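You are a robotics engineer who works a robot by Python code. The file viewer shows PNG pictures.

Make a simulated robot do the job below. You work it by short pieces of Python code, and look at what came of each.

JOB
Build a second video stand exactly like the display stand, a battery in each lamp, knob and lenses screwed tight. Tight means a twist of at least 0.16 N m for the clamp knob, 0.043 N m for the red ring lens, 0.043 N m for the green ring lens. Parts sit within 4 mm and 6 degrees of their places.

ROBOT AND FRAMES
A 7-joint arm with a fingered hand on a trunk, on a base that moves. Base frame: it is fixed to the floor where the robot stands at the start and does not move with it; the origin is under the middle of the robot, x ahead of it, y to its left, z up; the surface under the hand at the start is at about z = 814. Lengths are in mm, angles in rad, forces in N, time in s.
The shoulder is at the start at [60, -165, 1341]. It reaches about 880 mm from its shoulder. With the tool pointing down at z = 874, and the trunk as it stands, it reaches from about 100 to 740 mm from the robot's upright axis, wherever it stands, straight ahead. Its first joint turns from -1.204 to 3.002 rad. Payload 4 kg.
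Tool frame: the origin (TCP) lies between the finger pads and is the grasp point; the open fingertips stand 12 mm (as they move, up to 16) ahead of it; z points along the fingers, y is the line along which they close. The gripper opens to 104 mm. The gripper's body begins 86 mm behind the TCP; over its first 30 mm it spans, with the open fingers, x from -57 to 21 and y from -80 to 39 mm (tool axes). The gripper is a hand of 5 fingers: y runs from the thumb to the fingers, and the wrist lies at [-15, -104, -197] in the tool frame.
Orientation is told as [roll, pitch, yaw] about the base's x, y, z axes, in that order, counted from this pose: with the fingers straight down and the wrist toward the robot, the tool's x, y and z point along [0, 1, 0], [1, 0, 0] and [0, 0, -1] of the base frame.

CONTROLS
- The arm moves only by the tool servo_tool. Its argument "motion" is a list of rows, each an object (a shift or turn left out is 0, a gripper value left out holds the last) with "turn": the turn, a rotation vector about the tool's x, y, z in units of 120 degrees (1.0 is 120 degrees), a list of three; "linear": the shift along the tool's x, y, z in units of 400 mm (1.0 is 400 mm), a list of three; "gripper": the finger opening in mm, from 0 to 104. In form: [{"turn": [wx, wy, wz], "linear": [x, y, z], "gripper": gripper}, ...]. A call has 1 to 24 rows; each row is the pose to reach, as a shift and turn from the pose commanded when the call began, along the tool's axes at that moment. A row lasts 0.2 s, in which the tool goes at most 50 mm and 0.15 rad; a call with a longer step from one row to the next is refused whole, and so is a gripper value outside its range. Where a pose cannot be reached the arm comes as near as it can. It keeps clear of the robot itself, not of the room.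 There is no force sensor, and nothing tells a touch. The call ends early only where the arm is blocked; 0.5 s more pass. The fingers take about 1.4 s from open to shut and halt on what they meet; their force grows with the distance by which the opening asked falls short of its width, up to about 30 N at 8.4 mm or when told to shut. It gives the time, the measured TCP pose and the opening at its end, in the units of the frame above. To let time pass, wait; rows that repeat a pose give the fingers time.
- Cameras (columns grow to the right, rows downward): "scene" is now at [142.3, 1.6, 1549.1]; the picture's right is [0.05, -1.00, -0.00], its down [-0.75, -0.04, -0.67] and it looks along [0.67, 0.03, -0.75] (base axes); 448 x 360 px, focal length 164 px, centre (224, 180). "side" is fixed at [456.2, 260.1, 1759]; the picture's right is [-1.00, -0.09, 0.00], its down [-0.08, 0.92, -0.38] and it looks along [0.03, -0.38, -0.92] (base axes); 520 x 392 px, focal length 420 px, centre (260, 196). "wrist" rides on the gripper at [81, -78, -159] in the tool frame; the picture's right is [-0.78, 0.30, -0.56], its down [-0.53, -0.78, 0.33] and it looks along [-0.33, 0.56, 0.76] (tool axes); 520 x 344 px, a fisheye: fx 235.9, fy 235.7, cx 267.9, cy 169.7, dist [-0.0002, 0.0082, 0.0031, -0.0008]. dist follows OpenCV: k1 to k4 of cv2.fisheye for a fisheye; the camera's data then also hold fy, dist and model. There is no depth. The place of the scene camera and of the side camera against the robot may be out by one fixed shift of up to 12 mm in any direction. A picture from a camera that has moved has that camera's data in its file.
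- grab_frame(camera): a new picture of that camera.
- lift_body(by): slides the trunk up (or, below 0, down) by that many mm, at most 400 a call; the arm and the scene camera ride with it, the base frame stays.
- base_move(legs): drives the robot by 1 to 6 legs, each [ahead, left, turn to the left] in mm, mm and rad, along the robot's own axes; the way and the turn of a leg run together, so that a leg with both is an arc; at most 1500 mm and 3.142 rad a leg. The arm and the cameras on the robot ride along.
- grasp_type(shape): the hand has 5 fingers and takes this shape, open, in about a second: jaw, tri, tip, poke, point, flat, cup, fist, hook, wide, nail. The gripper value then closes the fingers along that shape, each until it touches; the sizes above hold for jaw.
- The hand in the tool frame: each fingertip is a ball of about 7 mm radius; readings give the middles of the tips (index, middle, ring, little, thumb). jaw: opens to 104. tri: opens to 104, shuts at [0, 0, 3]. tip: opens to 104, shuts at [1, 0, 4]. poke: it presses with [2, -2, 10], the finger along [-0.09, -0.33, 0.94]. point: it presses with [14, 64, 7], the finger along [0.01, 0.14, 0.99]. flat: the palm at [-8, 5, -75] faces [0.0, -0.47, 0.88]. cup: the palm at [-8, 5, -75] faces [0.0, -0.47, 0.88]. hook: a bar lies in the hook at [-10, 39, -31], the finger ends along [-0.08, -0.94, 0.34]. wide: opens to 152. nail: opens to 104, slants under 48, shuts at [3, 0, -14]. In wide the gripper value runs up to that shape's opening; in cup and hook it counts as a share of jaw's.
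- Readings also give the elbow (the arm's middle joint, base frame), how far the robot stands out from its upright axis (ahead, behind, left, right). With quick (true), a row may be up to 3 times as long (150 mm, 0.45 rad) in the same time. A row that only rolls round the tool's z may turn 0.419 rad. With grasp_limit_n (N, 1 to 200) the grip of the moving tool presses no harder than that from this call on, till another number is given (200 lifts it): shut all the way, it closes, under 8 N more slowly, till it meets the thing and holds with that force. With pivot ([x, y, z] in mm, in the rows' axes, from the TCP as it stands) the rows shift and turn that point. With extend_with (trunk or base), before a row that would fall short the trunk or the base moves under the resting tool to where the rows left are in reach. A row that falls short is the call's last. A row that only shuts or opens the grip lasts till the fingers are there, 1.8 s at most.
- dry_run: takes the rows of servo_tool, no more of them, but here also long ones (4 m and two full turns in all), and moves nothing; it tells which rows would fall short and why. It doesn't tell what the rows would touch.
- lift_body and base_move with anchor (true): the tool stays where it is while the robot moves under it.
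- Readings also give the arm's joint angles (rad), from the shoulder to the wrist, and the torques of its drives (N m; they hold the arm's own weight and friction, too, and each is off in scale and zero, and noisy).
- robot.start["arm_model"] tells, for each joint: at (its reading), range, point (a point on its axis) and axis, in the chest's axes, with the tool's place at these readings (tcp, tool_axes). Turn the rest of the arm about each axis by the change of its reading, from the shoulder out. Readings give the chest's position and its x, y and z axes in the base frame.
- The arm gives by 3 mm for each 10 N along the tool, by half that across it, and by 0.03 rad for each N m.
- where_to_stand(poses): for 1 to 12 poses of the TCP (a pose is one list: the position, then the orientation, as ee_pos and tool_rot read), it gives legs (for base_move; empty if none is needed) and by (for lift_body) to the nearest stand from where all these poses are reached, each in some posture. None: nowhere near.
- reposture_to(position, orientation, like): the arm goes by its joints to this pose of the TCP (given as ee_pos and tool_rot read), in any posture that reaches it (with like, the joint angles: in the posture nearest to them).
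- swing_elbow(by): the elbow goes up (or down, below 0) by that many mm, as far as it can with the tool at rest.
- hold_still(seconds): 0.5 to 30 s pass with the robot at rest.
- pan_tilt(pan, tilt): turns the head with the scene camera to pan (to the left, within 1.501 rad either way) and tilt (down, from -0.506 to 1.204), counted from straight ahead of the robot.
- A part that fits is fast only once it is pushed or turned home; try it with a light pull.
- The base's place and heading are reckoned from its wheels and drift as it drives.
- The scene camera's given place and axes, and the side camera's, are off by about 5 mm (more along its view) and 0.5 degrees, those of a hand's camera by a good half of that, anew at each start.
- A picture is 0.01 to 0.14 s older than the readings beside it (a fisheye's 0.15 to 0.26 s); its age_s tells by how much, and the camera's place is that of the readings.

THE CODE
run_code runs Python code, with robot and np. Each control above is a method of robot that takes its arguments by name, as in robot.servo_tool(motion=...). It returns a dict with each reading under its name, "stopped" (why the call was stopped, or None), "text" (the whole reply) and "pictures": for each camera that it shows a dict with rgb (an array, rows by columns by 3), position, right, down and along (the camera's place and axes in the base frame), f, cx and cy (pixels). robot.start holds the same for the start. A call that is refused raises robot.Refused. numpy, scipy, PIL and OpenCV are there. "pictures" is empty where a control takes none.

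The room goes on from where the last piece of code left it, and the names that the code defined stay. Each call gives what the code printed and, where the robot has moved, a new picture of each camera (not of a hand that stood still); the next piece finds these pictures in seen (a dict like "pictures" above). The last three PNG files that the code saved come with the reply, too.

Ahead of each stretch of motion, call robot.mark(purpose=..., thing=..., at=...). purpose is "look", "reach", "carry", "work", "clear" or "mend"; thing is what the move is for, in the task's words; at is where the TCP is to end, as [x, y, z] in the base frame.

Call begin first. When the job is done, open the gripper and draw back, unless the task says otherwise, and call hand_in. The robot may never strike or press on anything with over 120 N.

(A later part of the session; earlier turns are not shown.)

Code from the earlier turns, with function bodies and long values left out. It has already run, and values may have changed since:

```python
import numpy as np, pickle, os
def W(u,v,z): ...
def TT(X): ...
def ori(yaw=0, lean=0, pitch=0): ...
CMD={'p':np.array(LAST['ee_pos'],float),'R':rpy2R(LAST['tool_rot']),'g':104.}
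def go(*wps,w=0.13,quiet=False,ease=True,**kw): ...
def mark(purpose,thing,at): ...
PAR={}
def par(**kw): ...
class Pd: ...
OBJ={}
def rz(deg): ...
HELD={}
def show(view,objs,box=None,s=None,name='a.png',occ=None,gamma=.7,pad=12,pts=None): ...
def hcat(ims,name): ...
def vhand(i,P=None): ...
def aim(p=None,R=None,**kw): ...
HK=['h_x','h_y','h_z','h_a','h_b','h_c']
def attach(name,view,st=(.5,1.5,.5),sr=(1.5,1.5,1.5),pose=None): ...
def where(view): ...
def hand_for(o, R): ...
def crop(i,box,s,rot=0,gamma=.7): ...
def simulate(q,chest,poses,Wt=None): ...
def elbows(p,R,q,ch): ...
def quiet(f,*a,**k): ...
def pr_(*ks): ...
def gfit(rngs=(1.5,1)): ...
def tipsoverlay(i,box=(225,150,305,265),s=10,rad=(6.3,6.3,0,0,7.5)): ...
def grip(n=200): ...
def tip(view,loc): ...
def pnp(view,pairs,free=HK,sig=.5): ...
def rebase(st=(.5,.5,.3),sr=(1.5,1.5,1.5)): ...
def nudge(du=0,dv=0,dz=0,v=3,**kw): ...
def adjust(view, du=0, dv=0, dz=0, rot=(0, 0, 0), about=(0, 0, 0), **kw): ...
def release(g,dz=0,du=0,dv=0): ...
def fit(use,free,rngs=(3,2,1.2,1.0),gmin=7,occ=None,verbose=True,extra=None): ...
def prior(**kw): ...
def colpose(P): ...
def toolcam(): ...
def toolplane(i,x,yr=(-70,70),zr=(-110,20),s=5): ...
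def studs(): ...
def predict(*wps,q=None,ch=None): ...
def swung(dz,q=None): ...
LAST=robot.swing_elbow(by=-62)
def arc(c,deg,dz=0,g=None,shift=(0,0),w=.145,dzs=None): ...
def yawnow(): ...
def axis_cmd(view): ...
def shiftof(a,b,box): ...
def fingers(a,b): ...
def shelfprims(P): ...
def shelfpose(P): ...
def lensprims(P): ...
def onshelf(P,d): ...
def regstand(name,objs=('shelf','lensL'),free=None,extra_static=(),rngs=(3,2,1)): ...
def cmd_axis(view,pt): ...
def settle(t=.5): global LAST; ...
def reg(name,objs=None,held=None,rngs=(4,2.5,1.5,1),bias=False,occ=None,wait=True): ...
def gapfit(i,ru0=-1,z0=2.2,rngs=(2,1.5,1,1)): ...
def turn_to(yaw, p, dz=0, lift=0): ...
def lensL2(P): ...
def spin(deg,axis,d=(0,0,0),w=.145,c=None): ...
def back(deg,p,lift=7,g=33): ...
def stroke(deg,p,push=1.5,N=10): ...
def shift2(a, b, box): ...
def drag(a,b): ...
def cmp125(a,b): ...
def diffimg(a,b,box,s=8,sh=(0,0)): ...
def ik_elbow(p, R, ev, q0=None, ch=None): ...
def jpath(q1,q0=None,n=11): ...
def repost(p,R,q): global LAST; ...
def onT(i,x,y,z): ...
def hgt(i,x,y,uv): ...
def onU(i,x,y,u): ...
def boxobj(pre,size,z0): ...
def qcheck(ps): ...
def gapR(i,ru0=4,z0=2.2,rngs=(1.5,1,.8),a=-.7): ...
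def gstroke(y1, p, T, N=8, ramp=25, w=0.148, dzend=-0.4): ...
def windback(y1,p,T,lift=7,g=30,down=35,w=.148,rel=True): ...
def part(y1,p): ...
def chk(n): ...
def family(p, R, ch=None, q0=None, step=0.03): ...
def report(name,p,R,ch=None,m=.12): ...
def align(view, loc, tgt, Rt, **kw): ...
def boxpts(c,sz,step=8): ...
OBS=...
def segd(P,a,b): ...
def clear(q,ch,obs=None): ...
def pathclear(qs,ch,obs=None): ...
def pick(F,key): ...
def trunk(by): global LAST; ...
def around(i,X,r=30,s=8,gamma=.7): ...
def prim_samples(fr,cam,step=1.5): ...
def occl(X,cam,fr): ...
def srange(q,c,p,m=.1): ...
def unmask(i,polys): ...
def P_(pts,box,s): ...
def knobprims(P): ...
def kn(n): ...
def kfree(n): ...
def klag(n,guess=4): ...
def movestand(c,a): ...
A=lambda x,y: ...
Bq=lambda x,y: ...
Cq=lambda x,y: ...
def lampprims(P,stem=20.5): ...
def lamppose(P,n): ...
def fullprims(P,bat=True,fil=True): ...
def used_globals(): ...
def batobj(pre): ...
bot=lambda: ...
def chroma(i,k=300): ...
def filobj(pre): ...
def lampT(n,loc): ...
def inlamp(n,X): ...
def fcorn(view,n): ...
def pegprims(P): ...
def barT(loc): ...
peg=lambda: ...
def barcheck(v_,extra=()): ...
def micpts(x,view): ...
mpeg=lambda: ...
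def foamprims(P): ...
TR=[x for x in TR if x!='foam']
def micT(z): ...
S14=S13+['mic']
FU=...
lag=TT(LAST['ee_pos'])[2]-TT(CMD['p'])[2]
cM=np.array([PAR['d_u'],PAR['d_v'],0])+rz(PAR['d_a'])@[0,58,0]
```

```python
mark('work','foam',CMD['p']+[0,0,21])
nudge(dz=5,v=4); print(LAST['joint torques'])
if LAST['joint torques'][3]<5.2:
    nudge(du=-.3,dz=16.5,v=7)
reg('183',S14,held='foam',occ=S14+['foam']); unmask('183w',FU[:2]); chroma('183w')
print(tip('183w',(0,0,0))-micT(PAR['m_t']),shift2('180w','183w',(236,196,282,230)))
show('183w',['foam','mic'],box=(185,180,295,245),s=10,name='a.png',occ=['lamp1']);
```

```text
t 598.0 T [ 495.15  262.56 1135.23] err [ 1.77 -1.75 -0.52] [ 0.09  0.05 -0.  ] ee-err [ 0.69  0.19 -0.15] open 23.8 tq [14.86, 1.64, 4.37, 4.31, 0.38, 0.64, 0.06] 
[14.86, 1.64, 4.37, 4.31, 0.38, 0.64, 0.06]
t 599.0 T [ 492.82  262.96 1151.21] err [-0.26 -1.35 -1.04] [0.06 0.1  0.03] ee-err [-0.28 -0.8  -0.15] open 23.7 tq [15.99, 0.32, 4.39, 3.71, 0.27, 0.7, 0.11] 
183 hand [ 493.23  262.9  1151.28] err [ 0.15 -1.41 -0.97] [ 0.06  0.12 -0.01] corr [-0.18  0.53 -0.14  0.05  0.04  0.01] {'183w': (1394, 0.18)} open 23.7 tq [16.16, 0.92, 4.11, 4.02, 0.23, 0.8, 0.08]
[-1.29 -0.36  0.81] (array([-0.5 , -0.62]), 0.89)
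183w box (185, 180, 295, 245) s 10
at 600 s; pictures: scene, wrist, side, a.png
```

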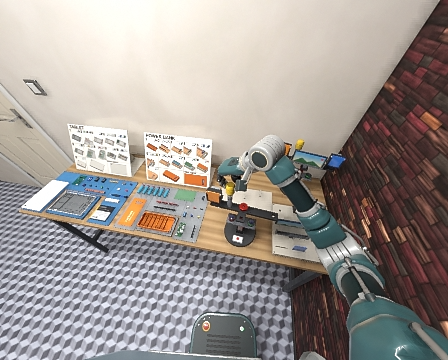

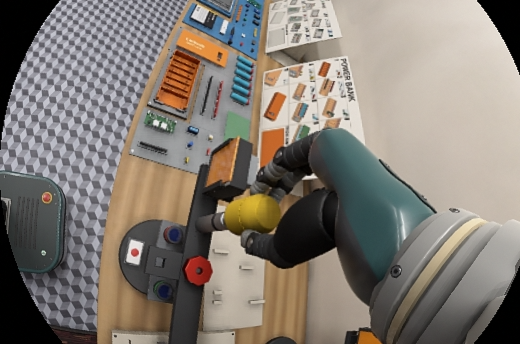

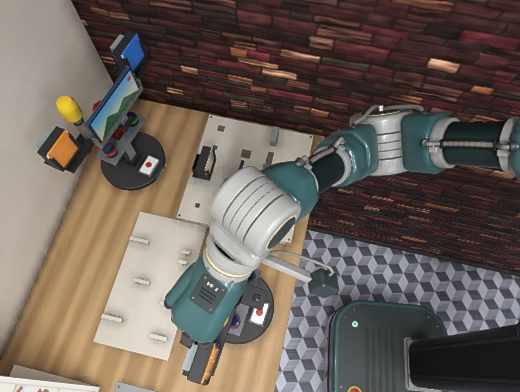

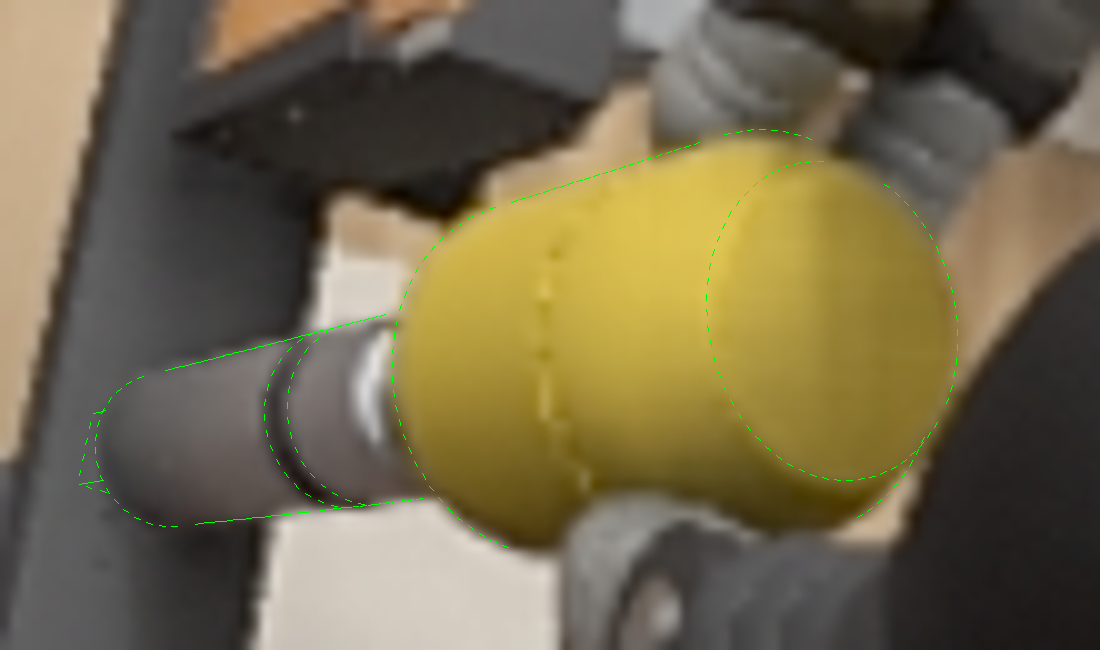

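```python
p1=CMD['p']+W(.7,.4,0)
go(dict(p=p1,v=1.2),dict(p=p1-[0,0,4.5],v=1.5))
lag=TT(LAST['ee_pos'])[2]-TT(CMD['p'])[2]
if LAST['joint torques'][3]>3.2 and lag<1.6:
    go(dict(p=CMD['p']+W(0,0,-19),v=6),dict(p=W(*TT(CMD['p'])[:2],1121.8),v=2.5))
reg('184',S14,held='foam',occ=S14+['foam']); unmask('184w',FU[:2]); chroma('184w')
print(tip('184w',(0,0,0)),shift2('180w','184w',(236,196,282,230)))
show('184w',['foam','mic'],box=(185,180,295,245),s=10,name='a.png',occ=['lamp1']);
```

```text
t 600.5 T [ 496.32  263.8  1148.93] err [ 2.54 -0.91  1.18] [ 0.1   0.   -0.03] ee-err [0.36 0.8  1.05] open 23.7 tq [15.38, 0.36, 4.03, 3.75, 0.2, 0.83, 0.06] 
t 602.3 T [ 495.81  264.78 1125.53] err [2.03 0.06 3.73] [ 0.3  -0.03  0.04] ee-err [-0.4  -0.31  4.9 ] open 25.2 tq [12.59, 1.58, 2.41, 2.19, 0.13, 0.12, -0.01] 
184 hand [ 494.77  263.79 1125.84] err [ 0.99 -0.92  4.04] [ 0.3  -0.08  0.08] corr [-0.3   0.93 -0.09  0.03  0.04 -0.  ] {'184w': (1346, 0.19)} open 25.0 tq [12.63, 1.65, 2.45, 2.1, 0.0, 0.06, 0.02]
[ 494.42  262.83 1093.3 ] (array([0.99, 0.12]), 0.97)
184w box (185, 180, 295, 245) s 10
at 603 s; pictures: scene, wrist, side, a.png
```

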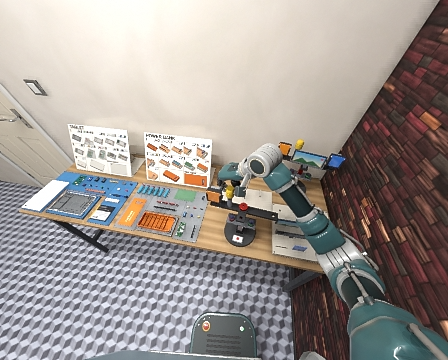

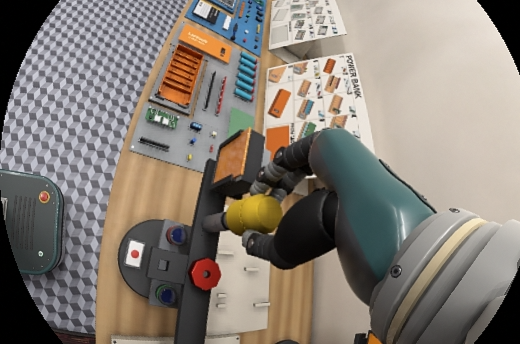

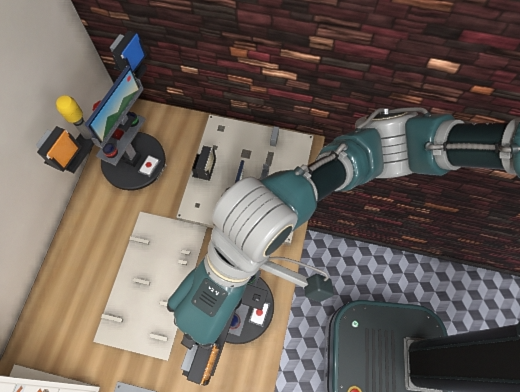

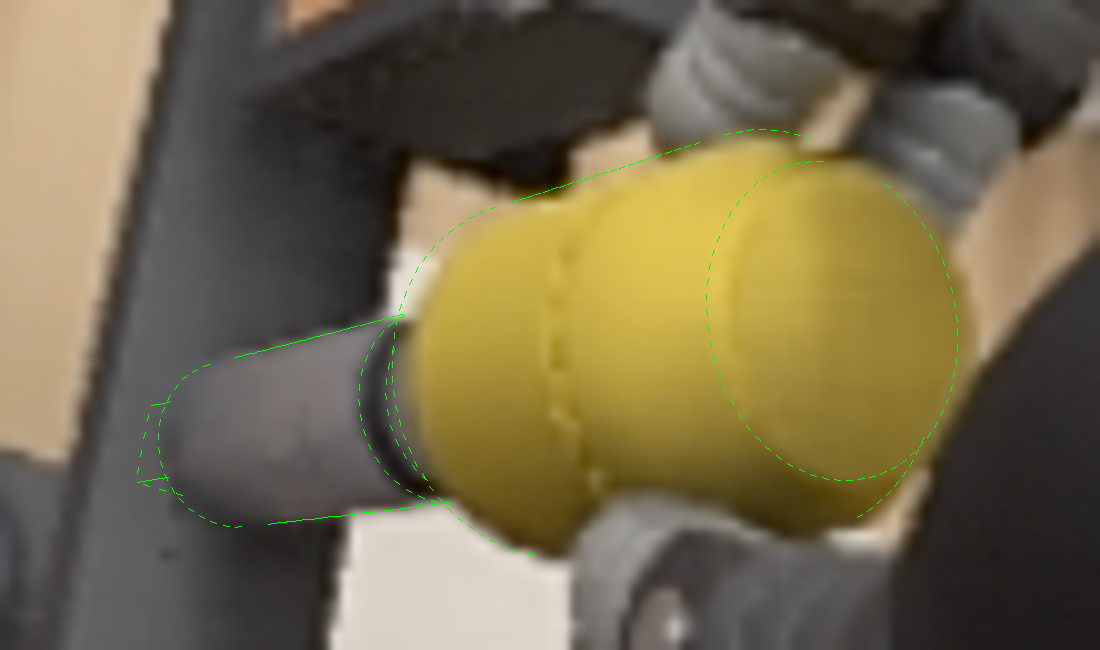

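```python
nudge(dz=10,v=3.5)
reg('185',S14,held='foam',occ=S14+['foam']); unmask('185w',FU[:2]); chroma('185w')
print(tip('185w',(0,0,0)),shift2('180w','185w',(236,196,282,230)))
hcat([crop(v_,(205,195,250,245),10) for v_ in('184w','185w','180w')],'a.png')
```

```text
t 603.9 T [ 496.08  264.69 1132.54] err [ 2.3  -0.02  0.74] [0.05 0.03 0.05] ee-err [-0.46  0.89 -0.1 ] open 23.7 tq [16.04, 0.76, 4.43, 4.05, 0.43, 0.69, 0.1] 
185 hand [ 494.48  263.81 1131.95] err [ 0.69 -0.9   0.15] [ 0.09  0.11 -0.03] corr [-0.04  1.17 -0.39 -0.04 -0.07  0.05] {'185w': (1367, 0.19)} open 23.7 tq [15.43, 1.32, 4.05, 4.05, 0.27, 0.75, 0.08]
[ 494.02  262.74 1099.42] (array([-0.06,  0.08]), 1.0)
at 604 s; pictures: scene, wrist, side, a.png
```

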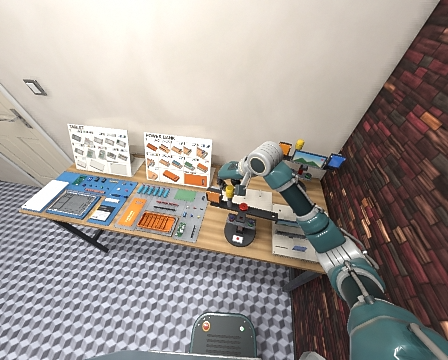

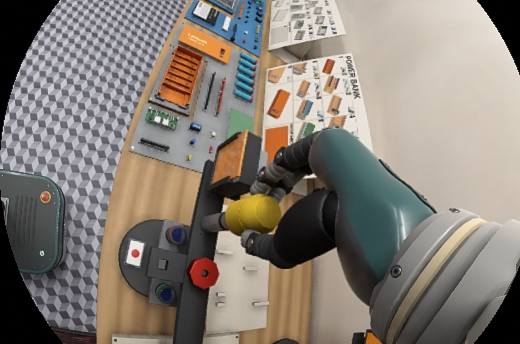

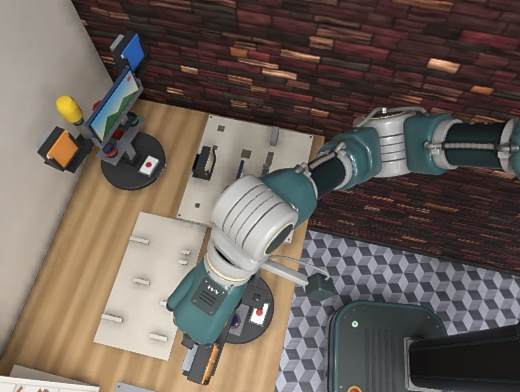

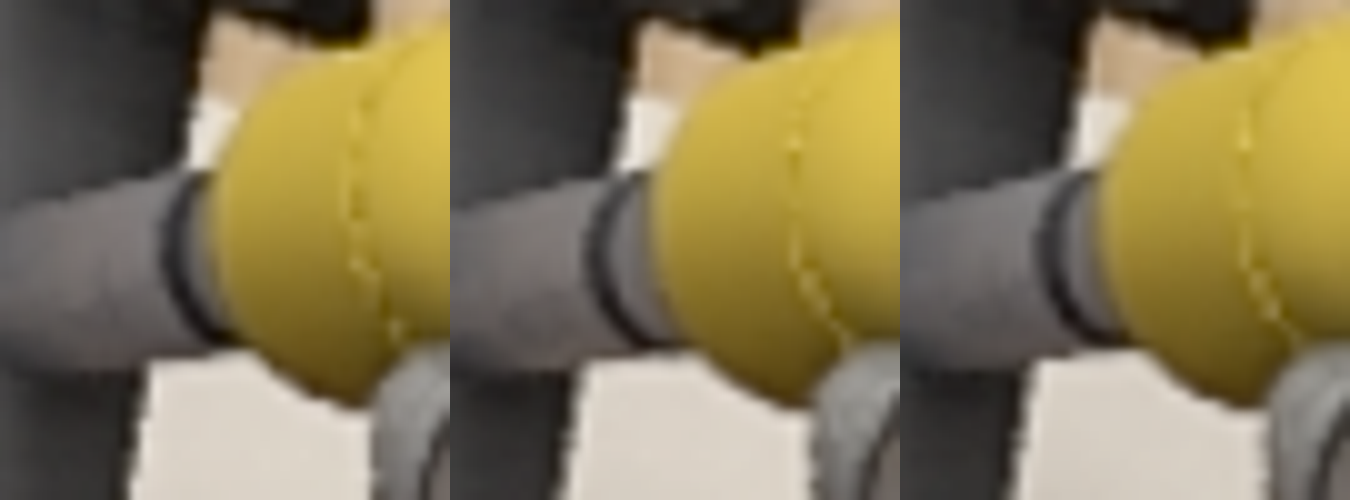

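```python
mark('carry','foam',CMD['p']-[0,0,6])
nudge(dz=-6,du=-.2,dv=-.3,v=3)
mark('clear','foam',CMD['p']+[0,0,40])
release(44,dz=1.2)
HELD.clear()
par(fm_u=(494.1,1),fm_v=(262.1,1),fm_z=(1095.8,1.5),fm_ru=(0,1.5),fm_rv=(0,1.5))
reg('186',S14,occ=S14+['foam'])
fit({'186w':['foam']},['fm_u','fm_v','fm_z','fm_ru','fm_rv'],rngs=(2,1.2,1),gmin=5)
show('186w',['foam','mic'],box=(185,170,305,255),s=9,name='a.png',occ=['lamp1'])
OBS['mic']=np.vstack([boxpts((494.5,261.6,1070),(20,20,96)),boxpts((494.2,262,1118),(34,34,45))])
ch=np.array(LAST['chest position'])
for ln in(8,10,12):
    Rb2=ori(.2,ln); pb2=W(499.6,-214.5,851)
    wps=[dict(p=CMD['p']+W(0,0,34),v=20,b=15),dict(p=W(585,110,1120),R=ori(35,8),b=60),dict(p=W(530,-165,950),R=Rb2,g=26,b=35),dict(p=pb2+W(0,0,30),v=25)]
    qs=predict(*wps,dict(p=pb2)); pathclear(qs,ch)
```

```text
t 605.5 T [ 494.6   264.64 1127.41] err [1.02 0.23 1.61] [ 0.13 -0.03 -0.07] ee-err [-1.1   0.68  0.6 ] open 23.8 tq [13.45, 1.58, 3.4, 4.01, 0.37, 0.35, 0.14] 
186 hand [ 493.4   262.91 1126.97] err [-0.18 -1.5  -0.03] [ 0.02  0.13 -0.06] corr [-0.7   1.72 -0.53 -0.03 -0.06  0.02] {'186w': (1364, 0.19)} open 43.2 tq [15.91, 0.47, 4.42, 4.24, 0.21, 0.77, 0.06]
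fm_u=495.33(0.38) fm_v=262.47(0.22) fm_z=1094.39(0.58) fm_ru=0.11(0.35) fm_rv=-0.09(0.49)
{'186w': (133, 0.22)}
186w box (185, 170, 305, 255) s 9
end q [-0.09  0.76 -0.06  1.33  0.6  -0.62  0.08] elbow [  94.27 -189.88 1158.91] min elbow v -201.0 min wrist v -202.0 limit margins [1.03 0.81 1.95 0.59 1.96 0.46 2.77]
clearance upper,fore,wrist,hand,cam [197. 169. 156.  58. 111.] at [ 0  0  0  0 12] of 20
end q [-0.09  0.76 -0.08  1.34  0.53 -0.63  0.13] elbow [  94.   -189.16 1158.2 ] min elbow v -201.0 min wrist v -195.0 limit margins [1.03 0.81 1.95 0.59 1.96 0.46 2.75]
clearance upper,fore,wrist,hand,cam [197. 169. 156.  58. 106.] at [ 0  0  0  0 12] of 20
end q [-0.09  0.76 -0.09  1.35  0.46 -0.64  0.17] elbow [  93.9  -188.28 1157.37] min elbow v -200.0 min wrist v -189.0 limit margins [1.03 0.81 1.95 0.59 1.96 0.46 2.73]
clearance upper,fore,wrist,hand,cam [197. 169. 156.  58. 101.] at [ 0  0  0  0 12] of 20
at 607 s; pictures: scene, wrist, side, a.png
```

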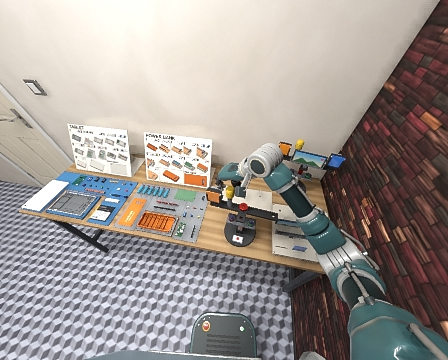

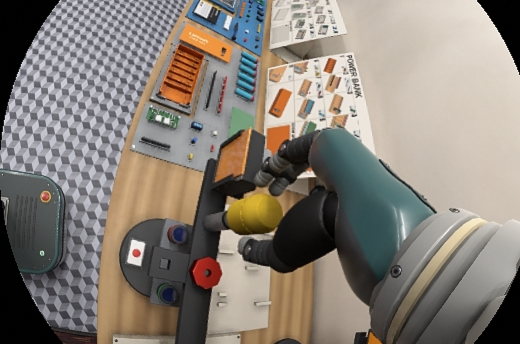

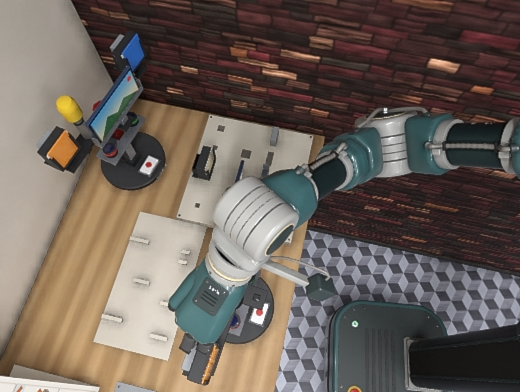

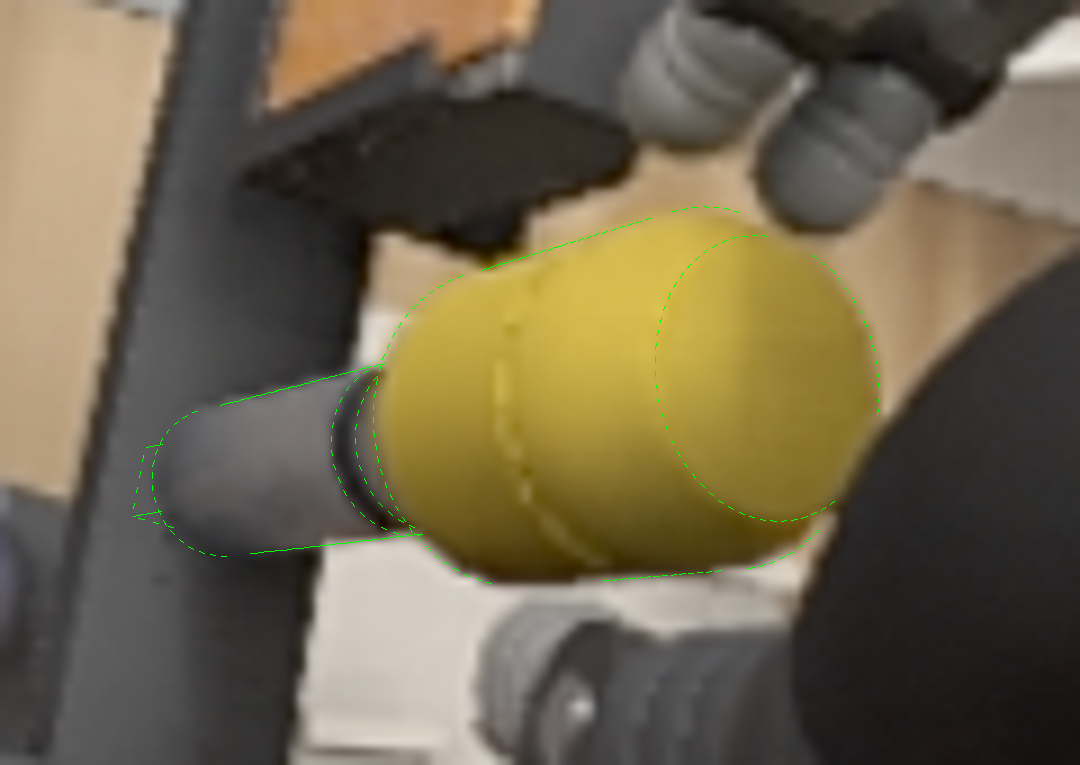

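```python
Rb2=ori(.2,8); ph2=W(499.6,-214.5,893)
wps=[dict(p=CMD['p']+W(0,0,30),v=20,b=12),dict(p=CMD['p']+W(30,-50,40),R=ori(62,8),g=28)]
qs=predict(*wps); qa=qs[-1]
FF=family(ph2,Rb2)
qt=min(FF,key=lambda f:abs(f[2][1]+125)+(1000 if f[2][2]>1200 else 0))[0]; print(qt)
jpath(qt,qa)
pathclear([qa+(qt-qa)*t for t in np.linspace(0,1,21)],ch)
```

```text
end q [ 0.71  0.49 -0.54  1.93  0.88 -1.54 -0.19] elbow [ 295.27  -79.27 1186.76] min elbow v -79.0 min wrist v 128.0 limit margins [1.85 0.81 1.95 0.59 1.96 0.46 2.77]
[-0.08  0.49  0.35  1.46  0.52 -0.91 -0.28]
0.0 tcp [ 524.  214. 1167.] z [ 0.12 -0.07 -0.99] elbow [ 295.  -79. 1187.] wrist [ 463.  128. 1364.]
0.1 tcp [ 545.  193. 1149.] z [ 0.11 -0.02 -0.99] elbow [ 278.  -83. 1172.] wrist [ 477.  102. 1342.]
0.2 tcp [ 563.  166. 1127.] z [ 0.1   0.02 -0.99] elbow [ 260.  -87. 1159.] wrist [ 488.   74. 1317.]
0.3 tcp [ 578.  133. 1102.] z [ 0.09  0.04 -0.99] elbow [ 240.  -91. 1147.] wrist [ 494.   43. 1289.]
0.4 tcp [ 588.   94. 1074.] z [ 0.09  0.05 -0.99] elbow [ 220.  -96. 1136.] wrist [ 496.   11. 1260.]
0.5 tcp [ 592.   50. 1044.] z [ 0.09  0.04 -1.  ] elbow [ 199. -100. 1127.] wrist [ 492.  -23. 1230.]
0.6 tcp [ 589.    3. 1012.] z [ 0.08  0.03 -1.  ] elbow [ 177. -105. 1120.] wrist [ 484.  -58. 1199.]
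0.7 tcp [579. -49. 980.] z [ 0.07 -0.   -1.  ] elbow [ 154. -109. 1115.] wrist [ 470.  -94. 1170.]
0.8 tcp [ 561. -102.  948.] z [ 0.06 -0.04 -1.  ] elbow [ 131. -114. 1111.] wrist [ 450. -130. 1141.]
0.9 tcp [ 534. -158.  919.] z [ 0.03 -0.09 -1.  ] elbow [ 108. -119. 1109.] wrist [ 425. -166. 1114.]
1.0 tcp [ 500. -214.  893.] z [ 0.   -0.14 -0.99] elbow [  85. -123. 1109.] wrist [ 395. -202. 1090.]
clearance upper,fore,wrist,hand,cam [218. 166. 151.  86.  95.] at [ 0 12 13  2 15] of 21
at 607 s; pictures: none, as the robot has not moved
```

```python
mark('reach','battery',W(499.6,-214.7,851))
go(dict(p=CMD['p']+W(0,0,32),v=20,b=8),dict(p=CMD['p']+W(30,-50,42),R=ori(62,8),g=28),quiet=True)
repost(ph2,Rb2,qt)
TR7=['t1','lamp2','dbase','filB']
reg('187',TR7,occ=TR,bias=True)
B2=['bt2_'+k for k in('u','v','z','a','ru','rv')]
par(**{k:(PAR[k],s) for k,s in zip(B2,(1,1,.7,1,1,1.5))})
fit({'187w':['bat2'],'176w':['bat2'],'173w':['bat2'],'160w':['bat2'],'177s':['bat2']},B2,rngs=(1.5,1))
show('187w',TR7+['bat2'],box=(0,0,520,344),s=2,name='b.png')
show('187w',['bat2'],box=(190,160,300,260),s=9,name='a.png');
```

```text
elbow [  81.12 -125.05 1110.2 ] [-0.087, 0.501, 0.337, 1.473, 0.522, -0.899, -0.264] [ 498.57 -214.82  893.8 ]
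187 hand [ 498.57 -214.61  892.42] err [-1.03 -0.11 -0.58] [ 0.   -0.17  0.26] corr [-0.39 -0.01 -0.25  0.    0.   -0.  ] {'187w': (1005, 0.13)} open 26.4 tq [7.65, 10.1, 3.08, 6.12, 0.13, 0.74, 0.11]
bt2_u=499.75(0.10) bt2_v=-214.43(0.21) bt2_z=853.61(0.33) bt2_a=0.37(0.28) bt2_ru=0.23(0.55) bt2_rv=1.61(0.31)
{'187w': (123, 0.19), '176w': (141, 0.26), '173w': (143, 0.28), '160w': (76, 0.33), '177s': (54, 0.25)}
187w box (0, 0, 520, 344) s 2
187w box (190, 160, 300, 260) s 9
at 611 s; pictures: scene, wrist, side, b.png, a.png
```

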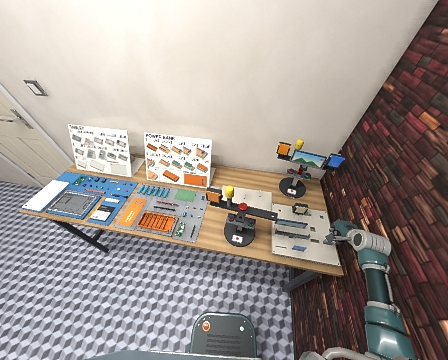

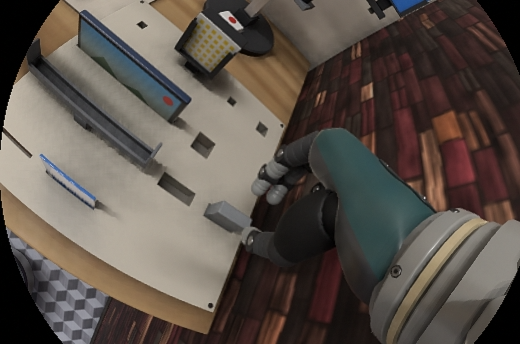

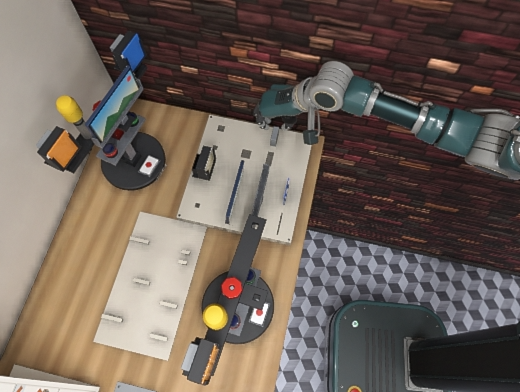

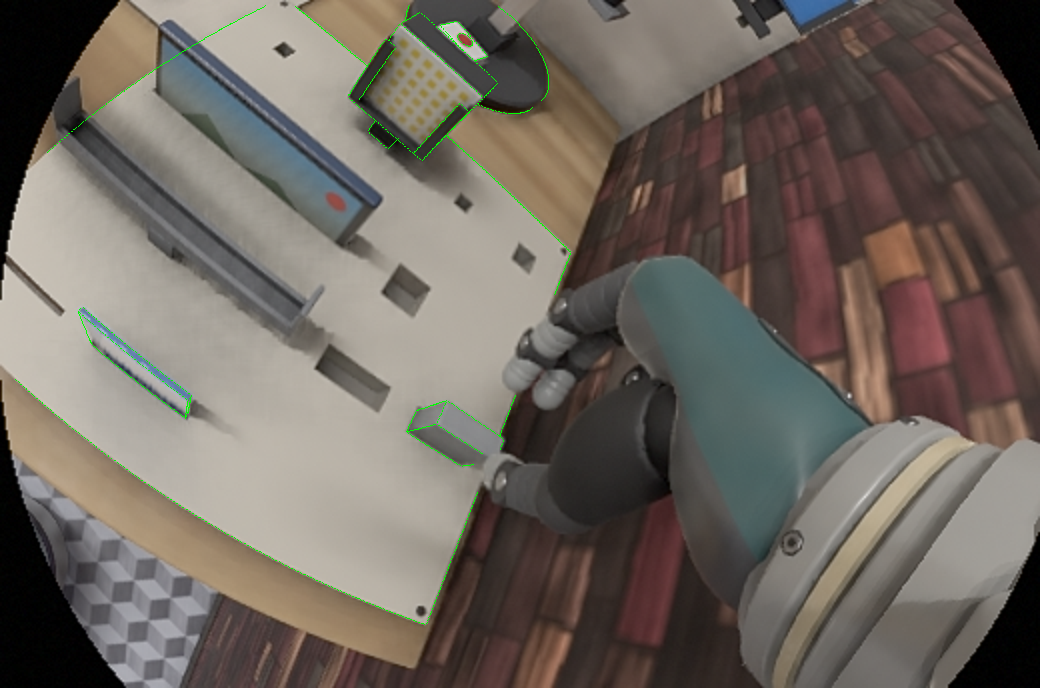

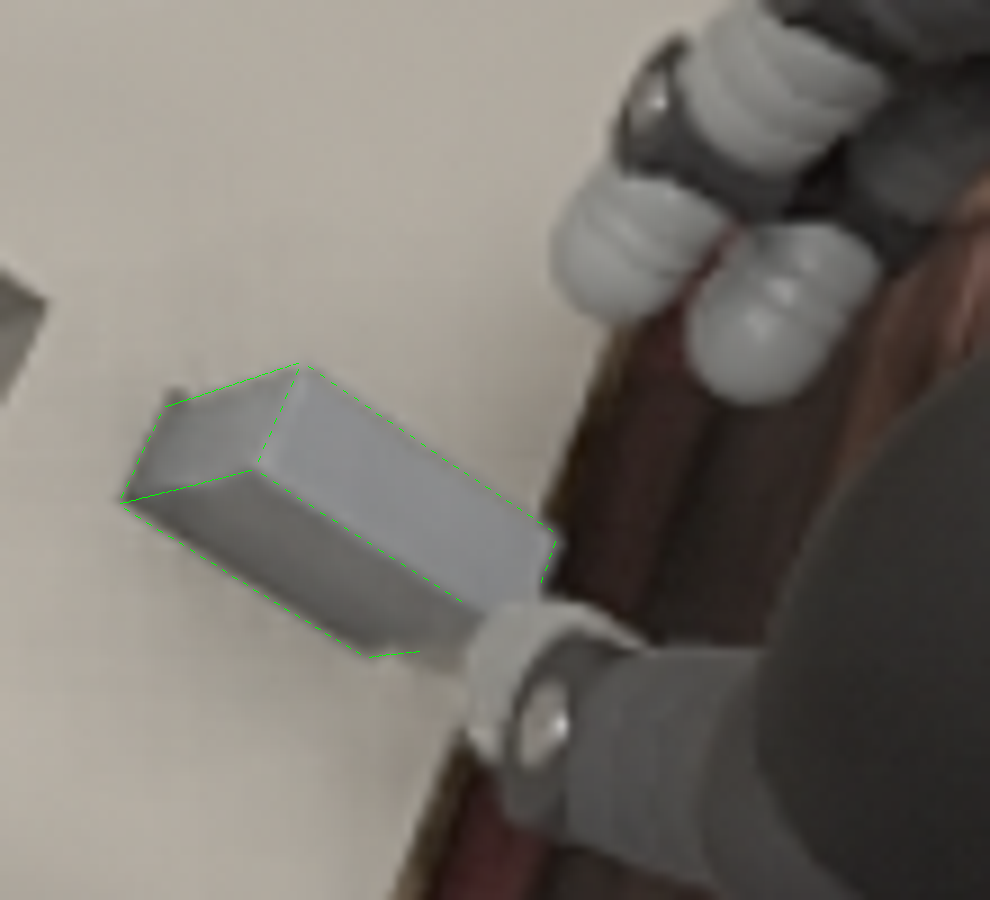

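```python
go(aim(W(499.7,-214.0,851.6),Rb2,v=14))
reg('188',TR7,occ=TR)
h_,Rh_=vhand('188w'); d_=Rh_.T@(W(PAR['bt2_u'],PAR['bt2_v'],PAR['bt2_z'])-h_); print('top in tool',d_)
assert abs(d_[1])<2.2 and -4<d_[2]<-1
grip(12)
reg('189',TR7,occ=TR)
attach('bat2','189w',st=(.7,1.5,.9),sr=(2,1.5,2.5)); OBJ['bat2']=batobj('bt2'); prior(bt_H=(49.2,.8))
mark('carry','battery',W(658,-88,915))
go(dict(p=CMD['p']+W(0,0,24),v=10),dict(p=CMD['p']+W(4,10,60),v=25))
TR=[x for x in TR if x!='bat2']
reg('190',TR7,held='bat2',occ=TR)
BU=[[(243,209),(268,217),(268,221),(243,213)]]
fit({'190w':['bat2'],'190s':['bat2']},HK,rngs=(3,2,1.2,1),gmin=5); where('190w')
hcat([show('190w',['bat2'],box=(205,180,295,245),s=9,name=None),show('190s',['bat2'],s=14,name=None)],'a.png')
```

```text
t 612.4 T [ 498.69 -214.46  851.98] err [-2.04 -0.57 -0.2 ] [ 0.18 -0.19 -0.07] ee-err [-0.27  1.44 -0.38] open 26.4 tq [7.19, 10.66, 2.81, 5.58, 0.27, 0.84, 0.02] 
188 hand [ 499.64 -213.82  851.09] err [-1.09  0.07 -1.09] [ 0.15 -0.08 -0.04] corr [-0.33 -0.07  0.62 -0.04 -0.01 -0.07] {'188w': (906, 0.16)} open 26.4 tq [7.35, 10.64, 2.71, 6.12, 0.2, 0.77, 0.06]
top in tool [-0.95  0.1  -2.41]
t 614.0 T [ 499.03 -214.9   852.03] err [-1.7  -1.02 -0.15] [ 0.16 -0.2  -0.11] ee-err [-0.02  1.07 -0.38] open 8.0 tq [6.74, 9.71, 2.78, 5.83, 0.17, 0.66, 0.03] 
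[[9.1, 9.2, 4.3], [-8.3, 11.3, 3.8], [-25.3, -6.9, -56.3], [-36.2, -8.2, -61.8], [0.2, -14.3, 3.2]]
189 hand [ 499.99 -213.75  851.24] err [-0.74  0.14 -0.94] [ 0.16 -0.13 -0.06] corr [-0.3  -0.12  0.77 -0.05 -0.02 -0.06] {'189w': (916, 0.15)} open 5.5 tq [6.66, 10.09, 2.88, 5.86, 0.15, 0.56, 0.02]
in hand [-1.   -0.24 -2.25]
t 616.0 T [ 503.5  -206.11  911.15] err [-1.24 -2.22 -1.03] [ 0.17 -0.16 -0.14] ee-err [ 0.31 -2.18 -1.08] open 5.9 tq [8.23, 10.93, 3.37, 6.09, 0.26, 0.76, 0.01] 
190 hand [ 504.49 -205.08  911.44] err [-0.24 -1.19 -0.74] [ 0.16 -0.16  0.02] corr [-0.3  -0.63 -0.4   0.05 -0.01 -0.06] {'190w': (999, 0.12)} open 5.9 tq [7.52, 9.95, 3.38, 6.25, 0.17, 0.83, 0.06]
h_x=-0.53(0.36) h_y=-0.44(0.32) h_z=0.31(0.63) h_a=0.11(0.59) h_b=-1.51(0.39) h_c=3.36(0.57)
{'190w': (101, 0.14), '190s': (71, 0.23)}
held at [ 503.81 -206.32  913.57] rot [0.4  0.06 3.8 ]
190w box (205, 180, 295, 245) s 9
190s box (256, 103, 289, 152) s 14
at 617 s; pictures: scene, wrist, side, a.png
```

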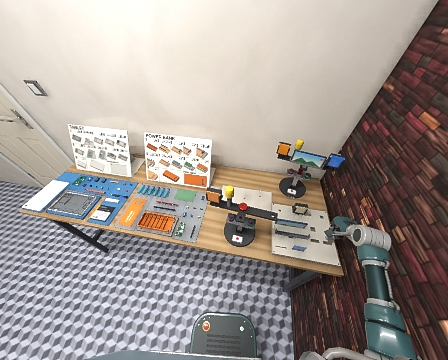

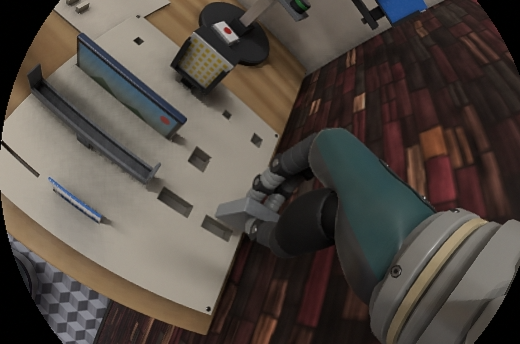

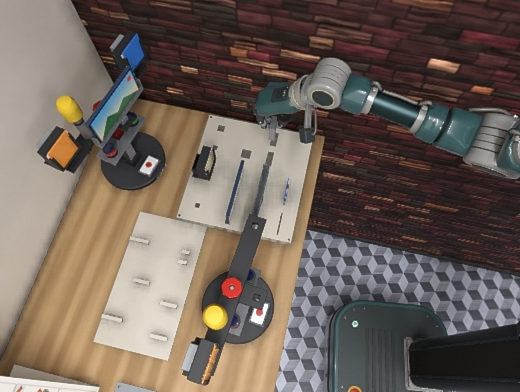

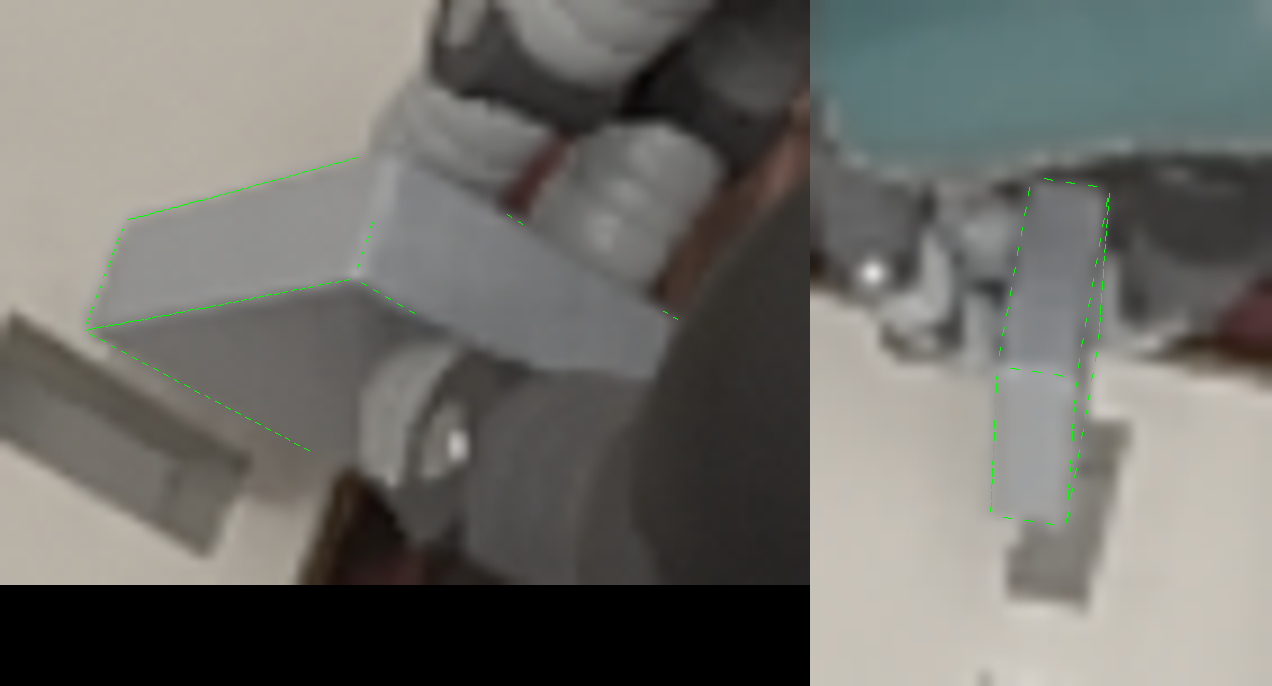

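```python
R2=lamppose(Pd(PAR),'2')[1]
pb,Rb=hand_for(lampT('2',(19.3,0,PAR['bt_H']+6)),R2); print(TT(pb))
wps=[dict(p=CMD['p']+W(45,25,42),b=30),dict(p=pb+W(-18,-18,9),R=Rb,b=18),dict(p=pb)]
qs=predict(*wps); pathclear(qs,np.array(LAST['chest position']))
go(*wps)
TR8=['t1','t2','lamp2','dbase','filB','dlampR']
reg('191',TR8,held='bat2',occ=TR+['bat2'],bias=True)
fit({'190w':['bat2'],'190s':['bat2'],'191w':['bat2'],'191s':['bat2']},HK+['bt_H'],rngs=(2,1.2,1),gmin=5,occ=['lamp2']); where('191w'); print(inlamp('2',tip('191w',bot())))
hcat([show('191w',['bat2','lamp2'],box=(170,170,290,290),s=7,name=None),show('191s',['bat2','lamp2'],s=9,name=None)],'a.png')
```

```text
[660.04 -86.66 953.81]
end q [ 0.46  0.34  0.05  1.21  0.12 -1.05  0.02] elbow [ 236.42  -51.84 1129.25] min elbow v -127.0 min wrist v -184.0 limit margins [1.13 0.74 2.27 0.99 2.4  0.9  2.81]
clearance upper,fore,wrist,hand,cam [218. 130. 129.  92. 101.] at [6 6 6 6 4] of 7
t 618.4 T [660.3  -89.26 954.79] err [ 0.27 -2.6   0.98] [0.15 0.03 0.46] ee-err [ 1.35 -0.79 -0.11] open 6.4 tq [15.47, 6.63, 1.71, 6.94, 0.05, 0.88, 0.09] 
191 hand [660.8  -88.83 953.34] err [ 0.76 -2.17 -0.47] [ 0.22  0.19 -0.08] corr [-0.23  0.63  0.04 -0.02 -0.06 -0.13] {'191w': (1237, 0.16)} open 6.4 tq [15.67, 6.18, 1.63, 7.05, 0.04, 0.78, 0.08]
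h_x=-0.45(0.29) h_y=-0.54(0.30) h_z=0.21(0.62) h_a=0.03(0.53) h_b=-1.70(0.38) h_c=3.25(0.46) bt_H=49.14(0.68)
{'190w': (100, 0.15), '190s': (71, 0.23), '191w': (109, 0.17), '191s': (66, 0.22)}
held at [659.94 -89.92 955.56] rot [ 0.14 -0.11 -0.04]
[19.97 -1.96  5.29]
191w box (170, 170, 290, 290) s 7
191s box (174, 123, 228, 192) s 9
at 619 s; pictures: scene, wrist, side, a.png
```

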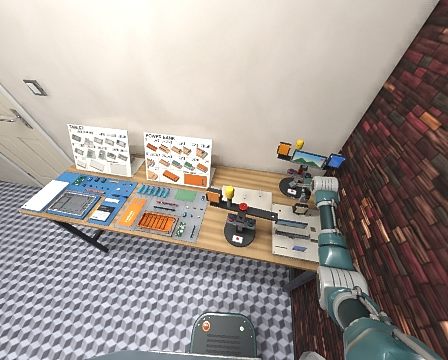

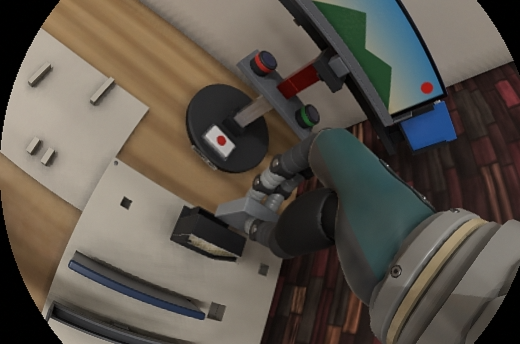

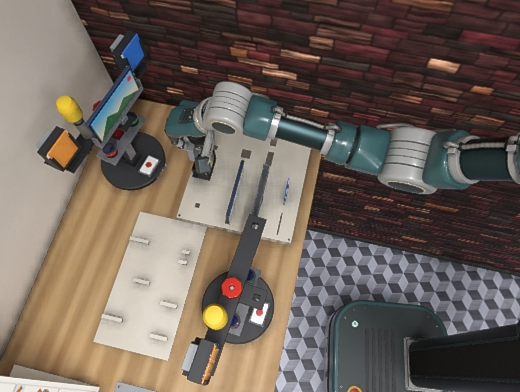

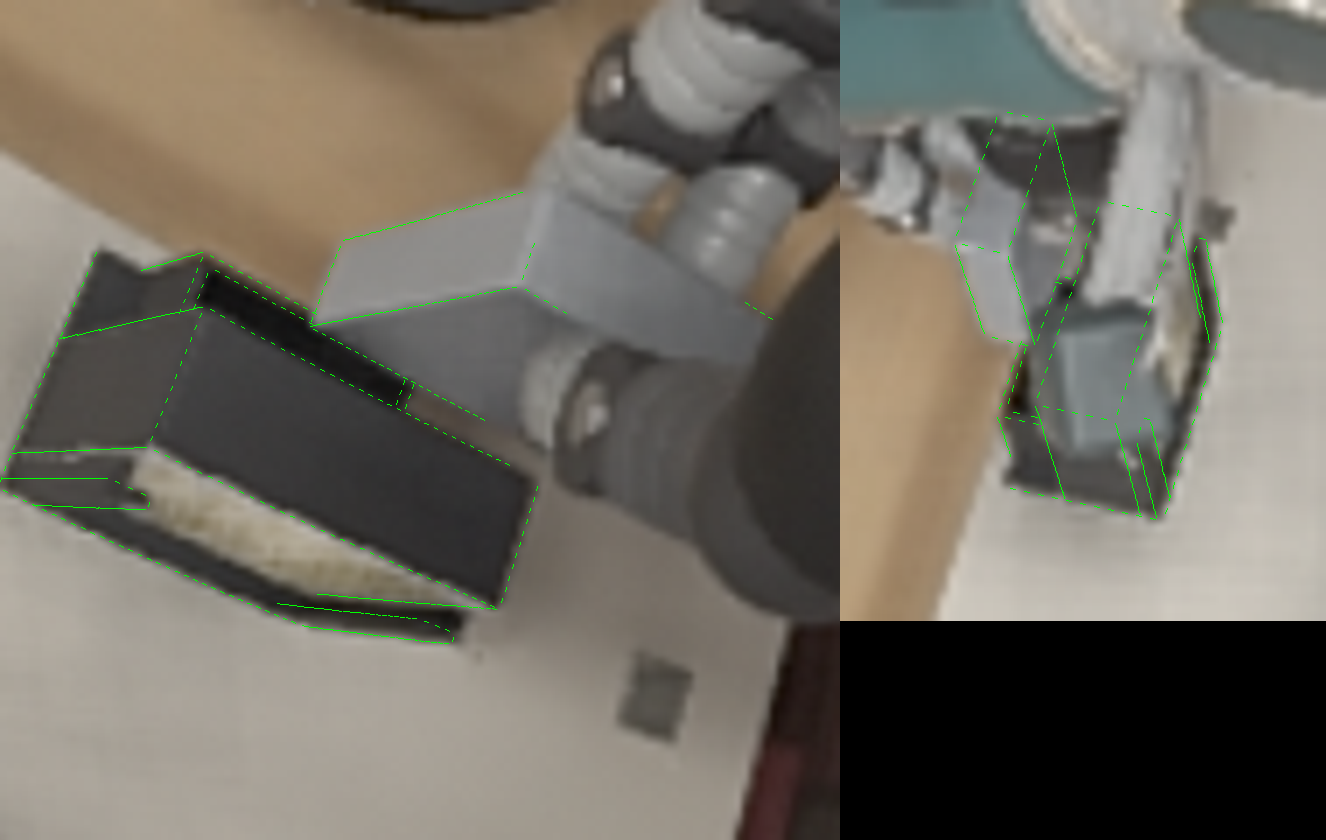

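```python
w1=align('191w',bot(),lampT('2',(18.7,-.4,1)),R2,v=8)
go(w1,dict(p=w1['p']+W(-.3,0,-30.2),v=12))
reg('192',TR8,held='bat2',occ=TR+['bat2'])
fit({'190w':['bat2'],'190s':['bat2'],'191w':['bat2'],'191s':['bat2'],'192w':['bat2']},HK,rngs=(1.2,1),gmin=5,occ=['lamp2']); where('192w'); print(inlamp('2',tip('192w',bot())))
hcat([show('192w',['bat2','lamp2'],box=(195,190,265,255),s=11,name=None),crop('192w',(195,190,265,255),11)],'a.png')
```

```text
shift [-1.27  1.56 -4.29] rot [-0.13  0.    0.19]
t 620.6 T [657.93 -86.48 918.52] err [-0.53 -1.49 -0.79] [0.01 0.08 0.2 ] ee-err [-0.05 -0.65 -0.62] open 6.4 tq [16.28, 6.73, 1.31, 6.95, 0.02, 0.71, 0.07] 
192 hand [658.34 -85.65 919.43] err [-0.13 -0.66  0.12] [-0.09  0.08  0.27] corr [-0.18 -0.5  -0.73  0.02  0.03 -0.07] {'192w': (1225, 0.17)} open 6.4 tq [15.83, 6.67, 1.31, 6.61, 0.0, 0.8, 0.06]
h_x=-0.18(0.27) h_y=-0.58(0.28) h_z=0.27(0.59) h_a=-0.32(0.36) h_b=-1.78(0.25) h_c=3.21(0.42)
{'190w': (100, 0.18), '190s': (71, 0.22), '191w': (109, 0.12), '191s': (67, 0.23), '192w': (64, 0.22)}
held at [657.46 -86.47 921.57] rot [-0.66 -0.28  0.46]
[ 17.58   0.81 -28.7 ]
192w box (195, 190, 265, 255) s 11
at 621 s; pictures: scene, wrist, side, a.png
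```

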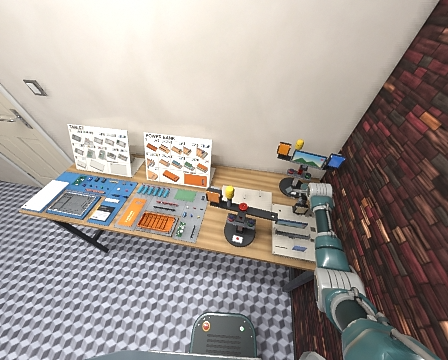

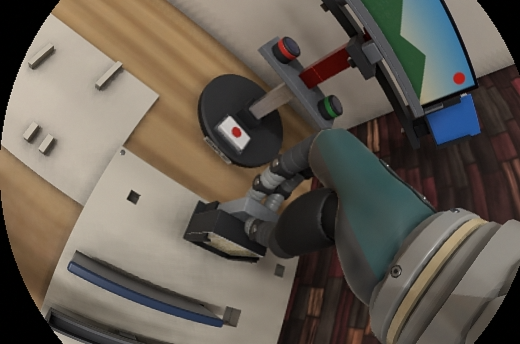

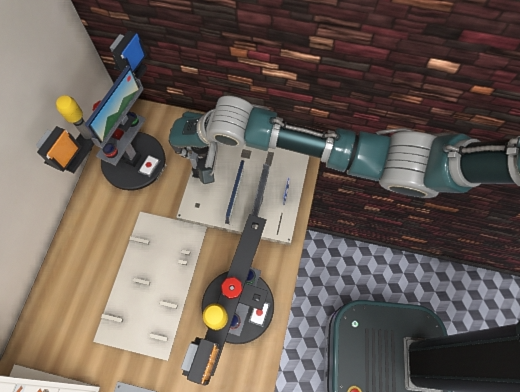

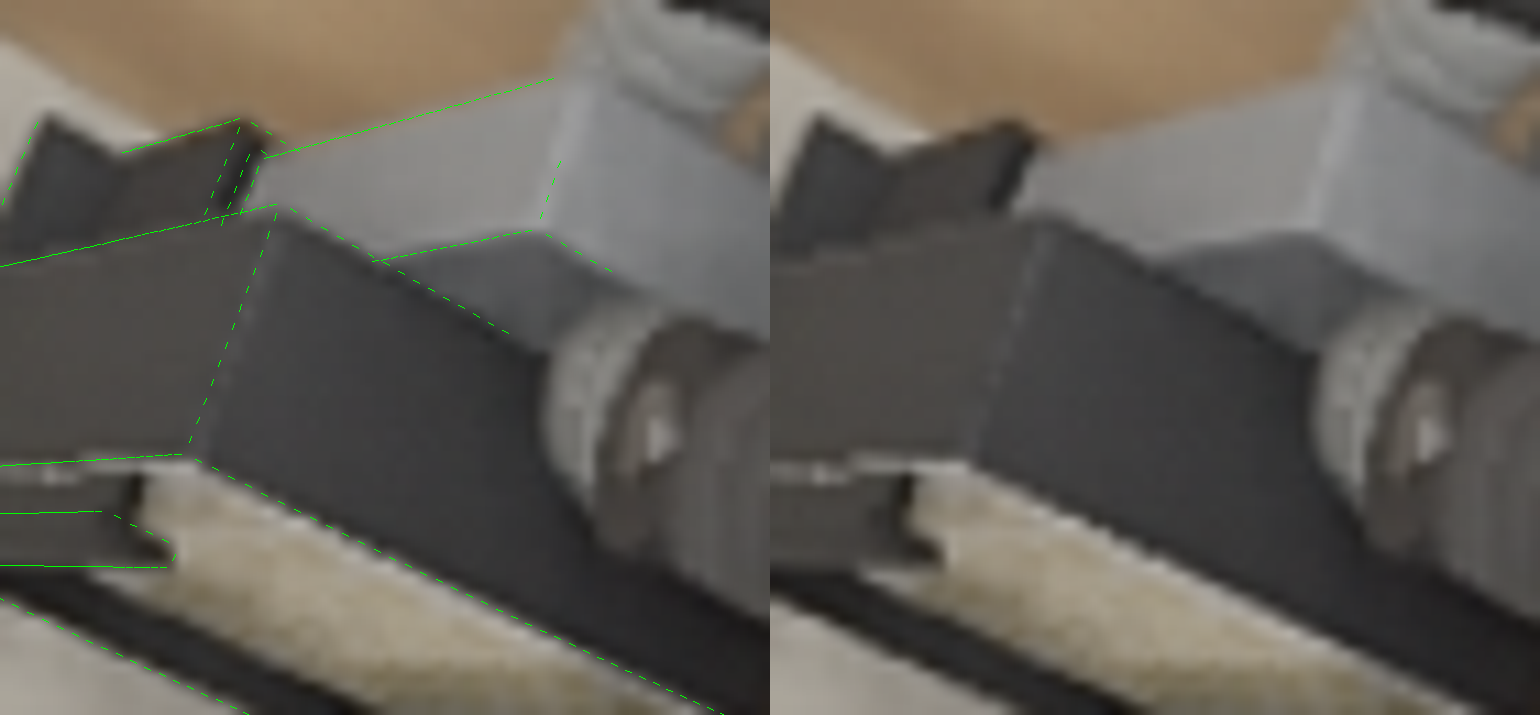

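```python
p1=CMD['p']+W(.4,-1.1,-1)
go(dict(p=p1,v=1.5),dict(p=p1-[0,0,4.4],v=2))
reg('193',TR8,held='bat2',occ=TR+['bat2'])
print(inlamp('2',tip('193w',bot())),'thumb',shift2('192w','193w',(246,220,262,238)),'bat corner',shift2('192w','193w',(237,196,252,213)))
hcat([show('193w',['bat2','lamp2'],box=(195,190,265,255),s=11,name=None),crop('193w',(195,190,265,255),11)],'a.png')
```

```text
t 622.1 T [658.11 -86.65 914.56] err [-0.76 -0.56  0.64] [-0.03  0.03  0.22] ee-err [-0.78 -0.8   0.78] open 5.9 tq [15.01, 5.79, 1.01, 5.9, -0.05, 0.76, 0.08] 
193 hand [658.72 -86.3  914.7 ] err [-0.14 -0.21  0.79] [-0.08  0.09  0.27] corr [-0.27 -0.67  0.06  0.05  0.05 -0.02] {'193w': (1148, 0.19)} open 5.9 tq [14.65, 6.08, 1.03, 5.62, 0.05, 0.58, 0.08]
[ 17.95   0.17 -33.43] thumb (array([-0.13, -0.81]), 0.96) bat corner (array([ 0.12, -1.55]), 0.91)
193w box (195, 190, 265, 255) s 11
at 623 s; pictures: scene, wrist, side, a.png
```

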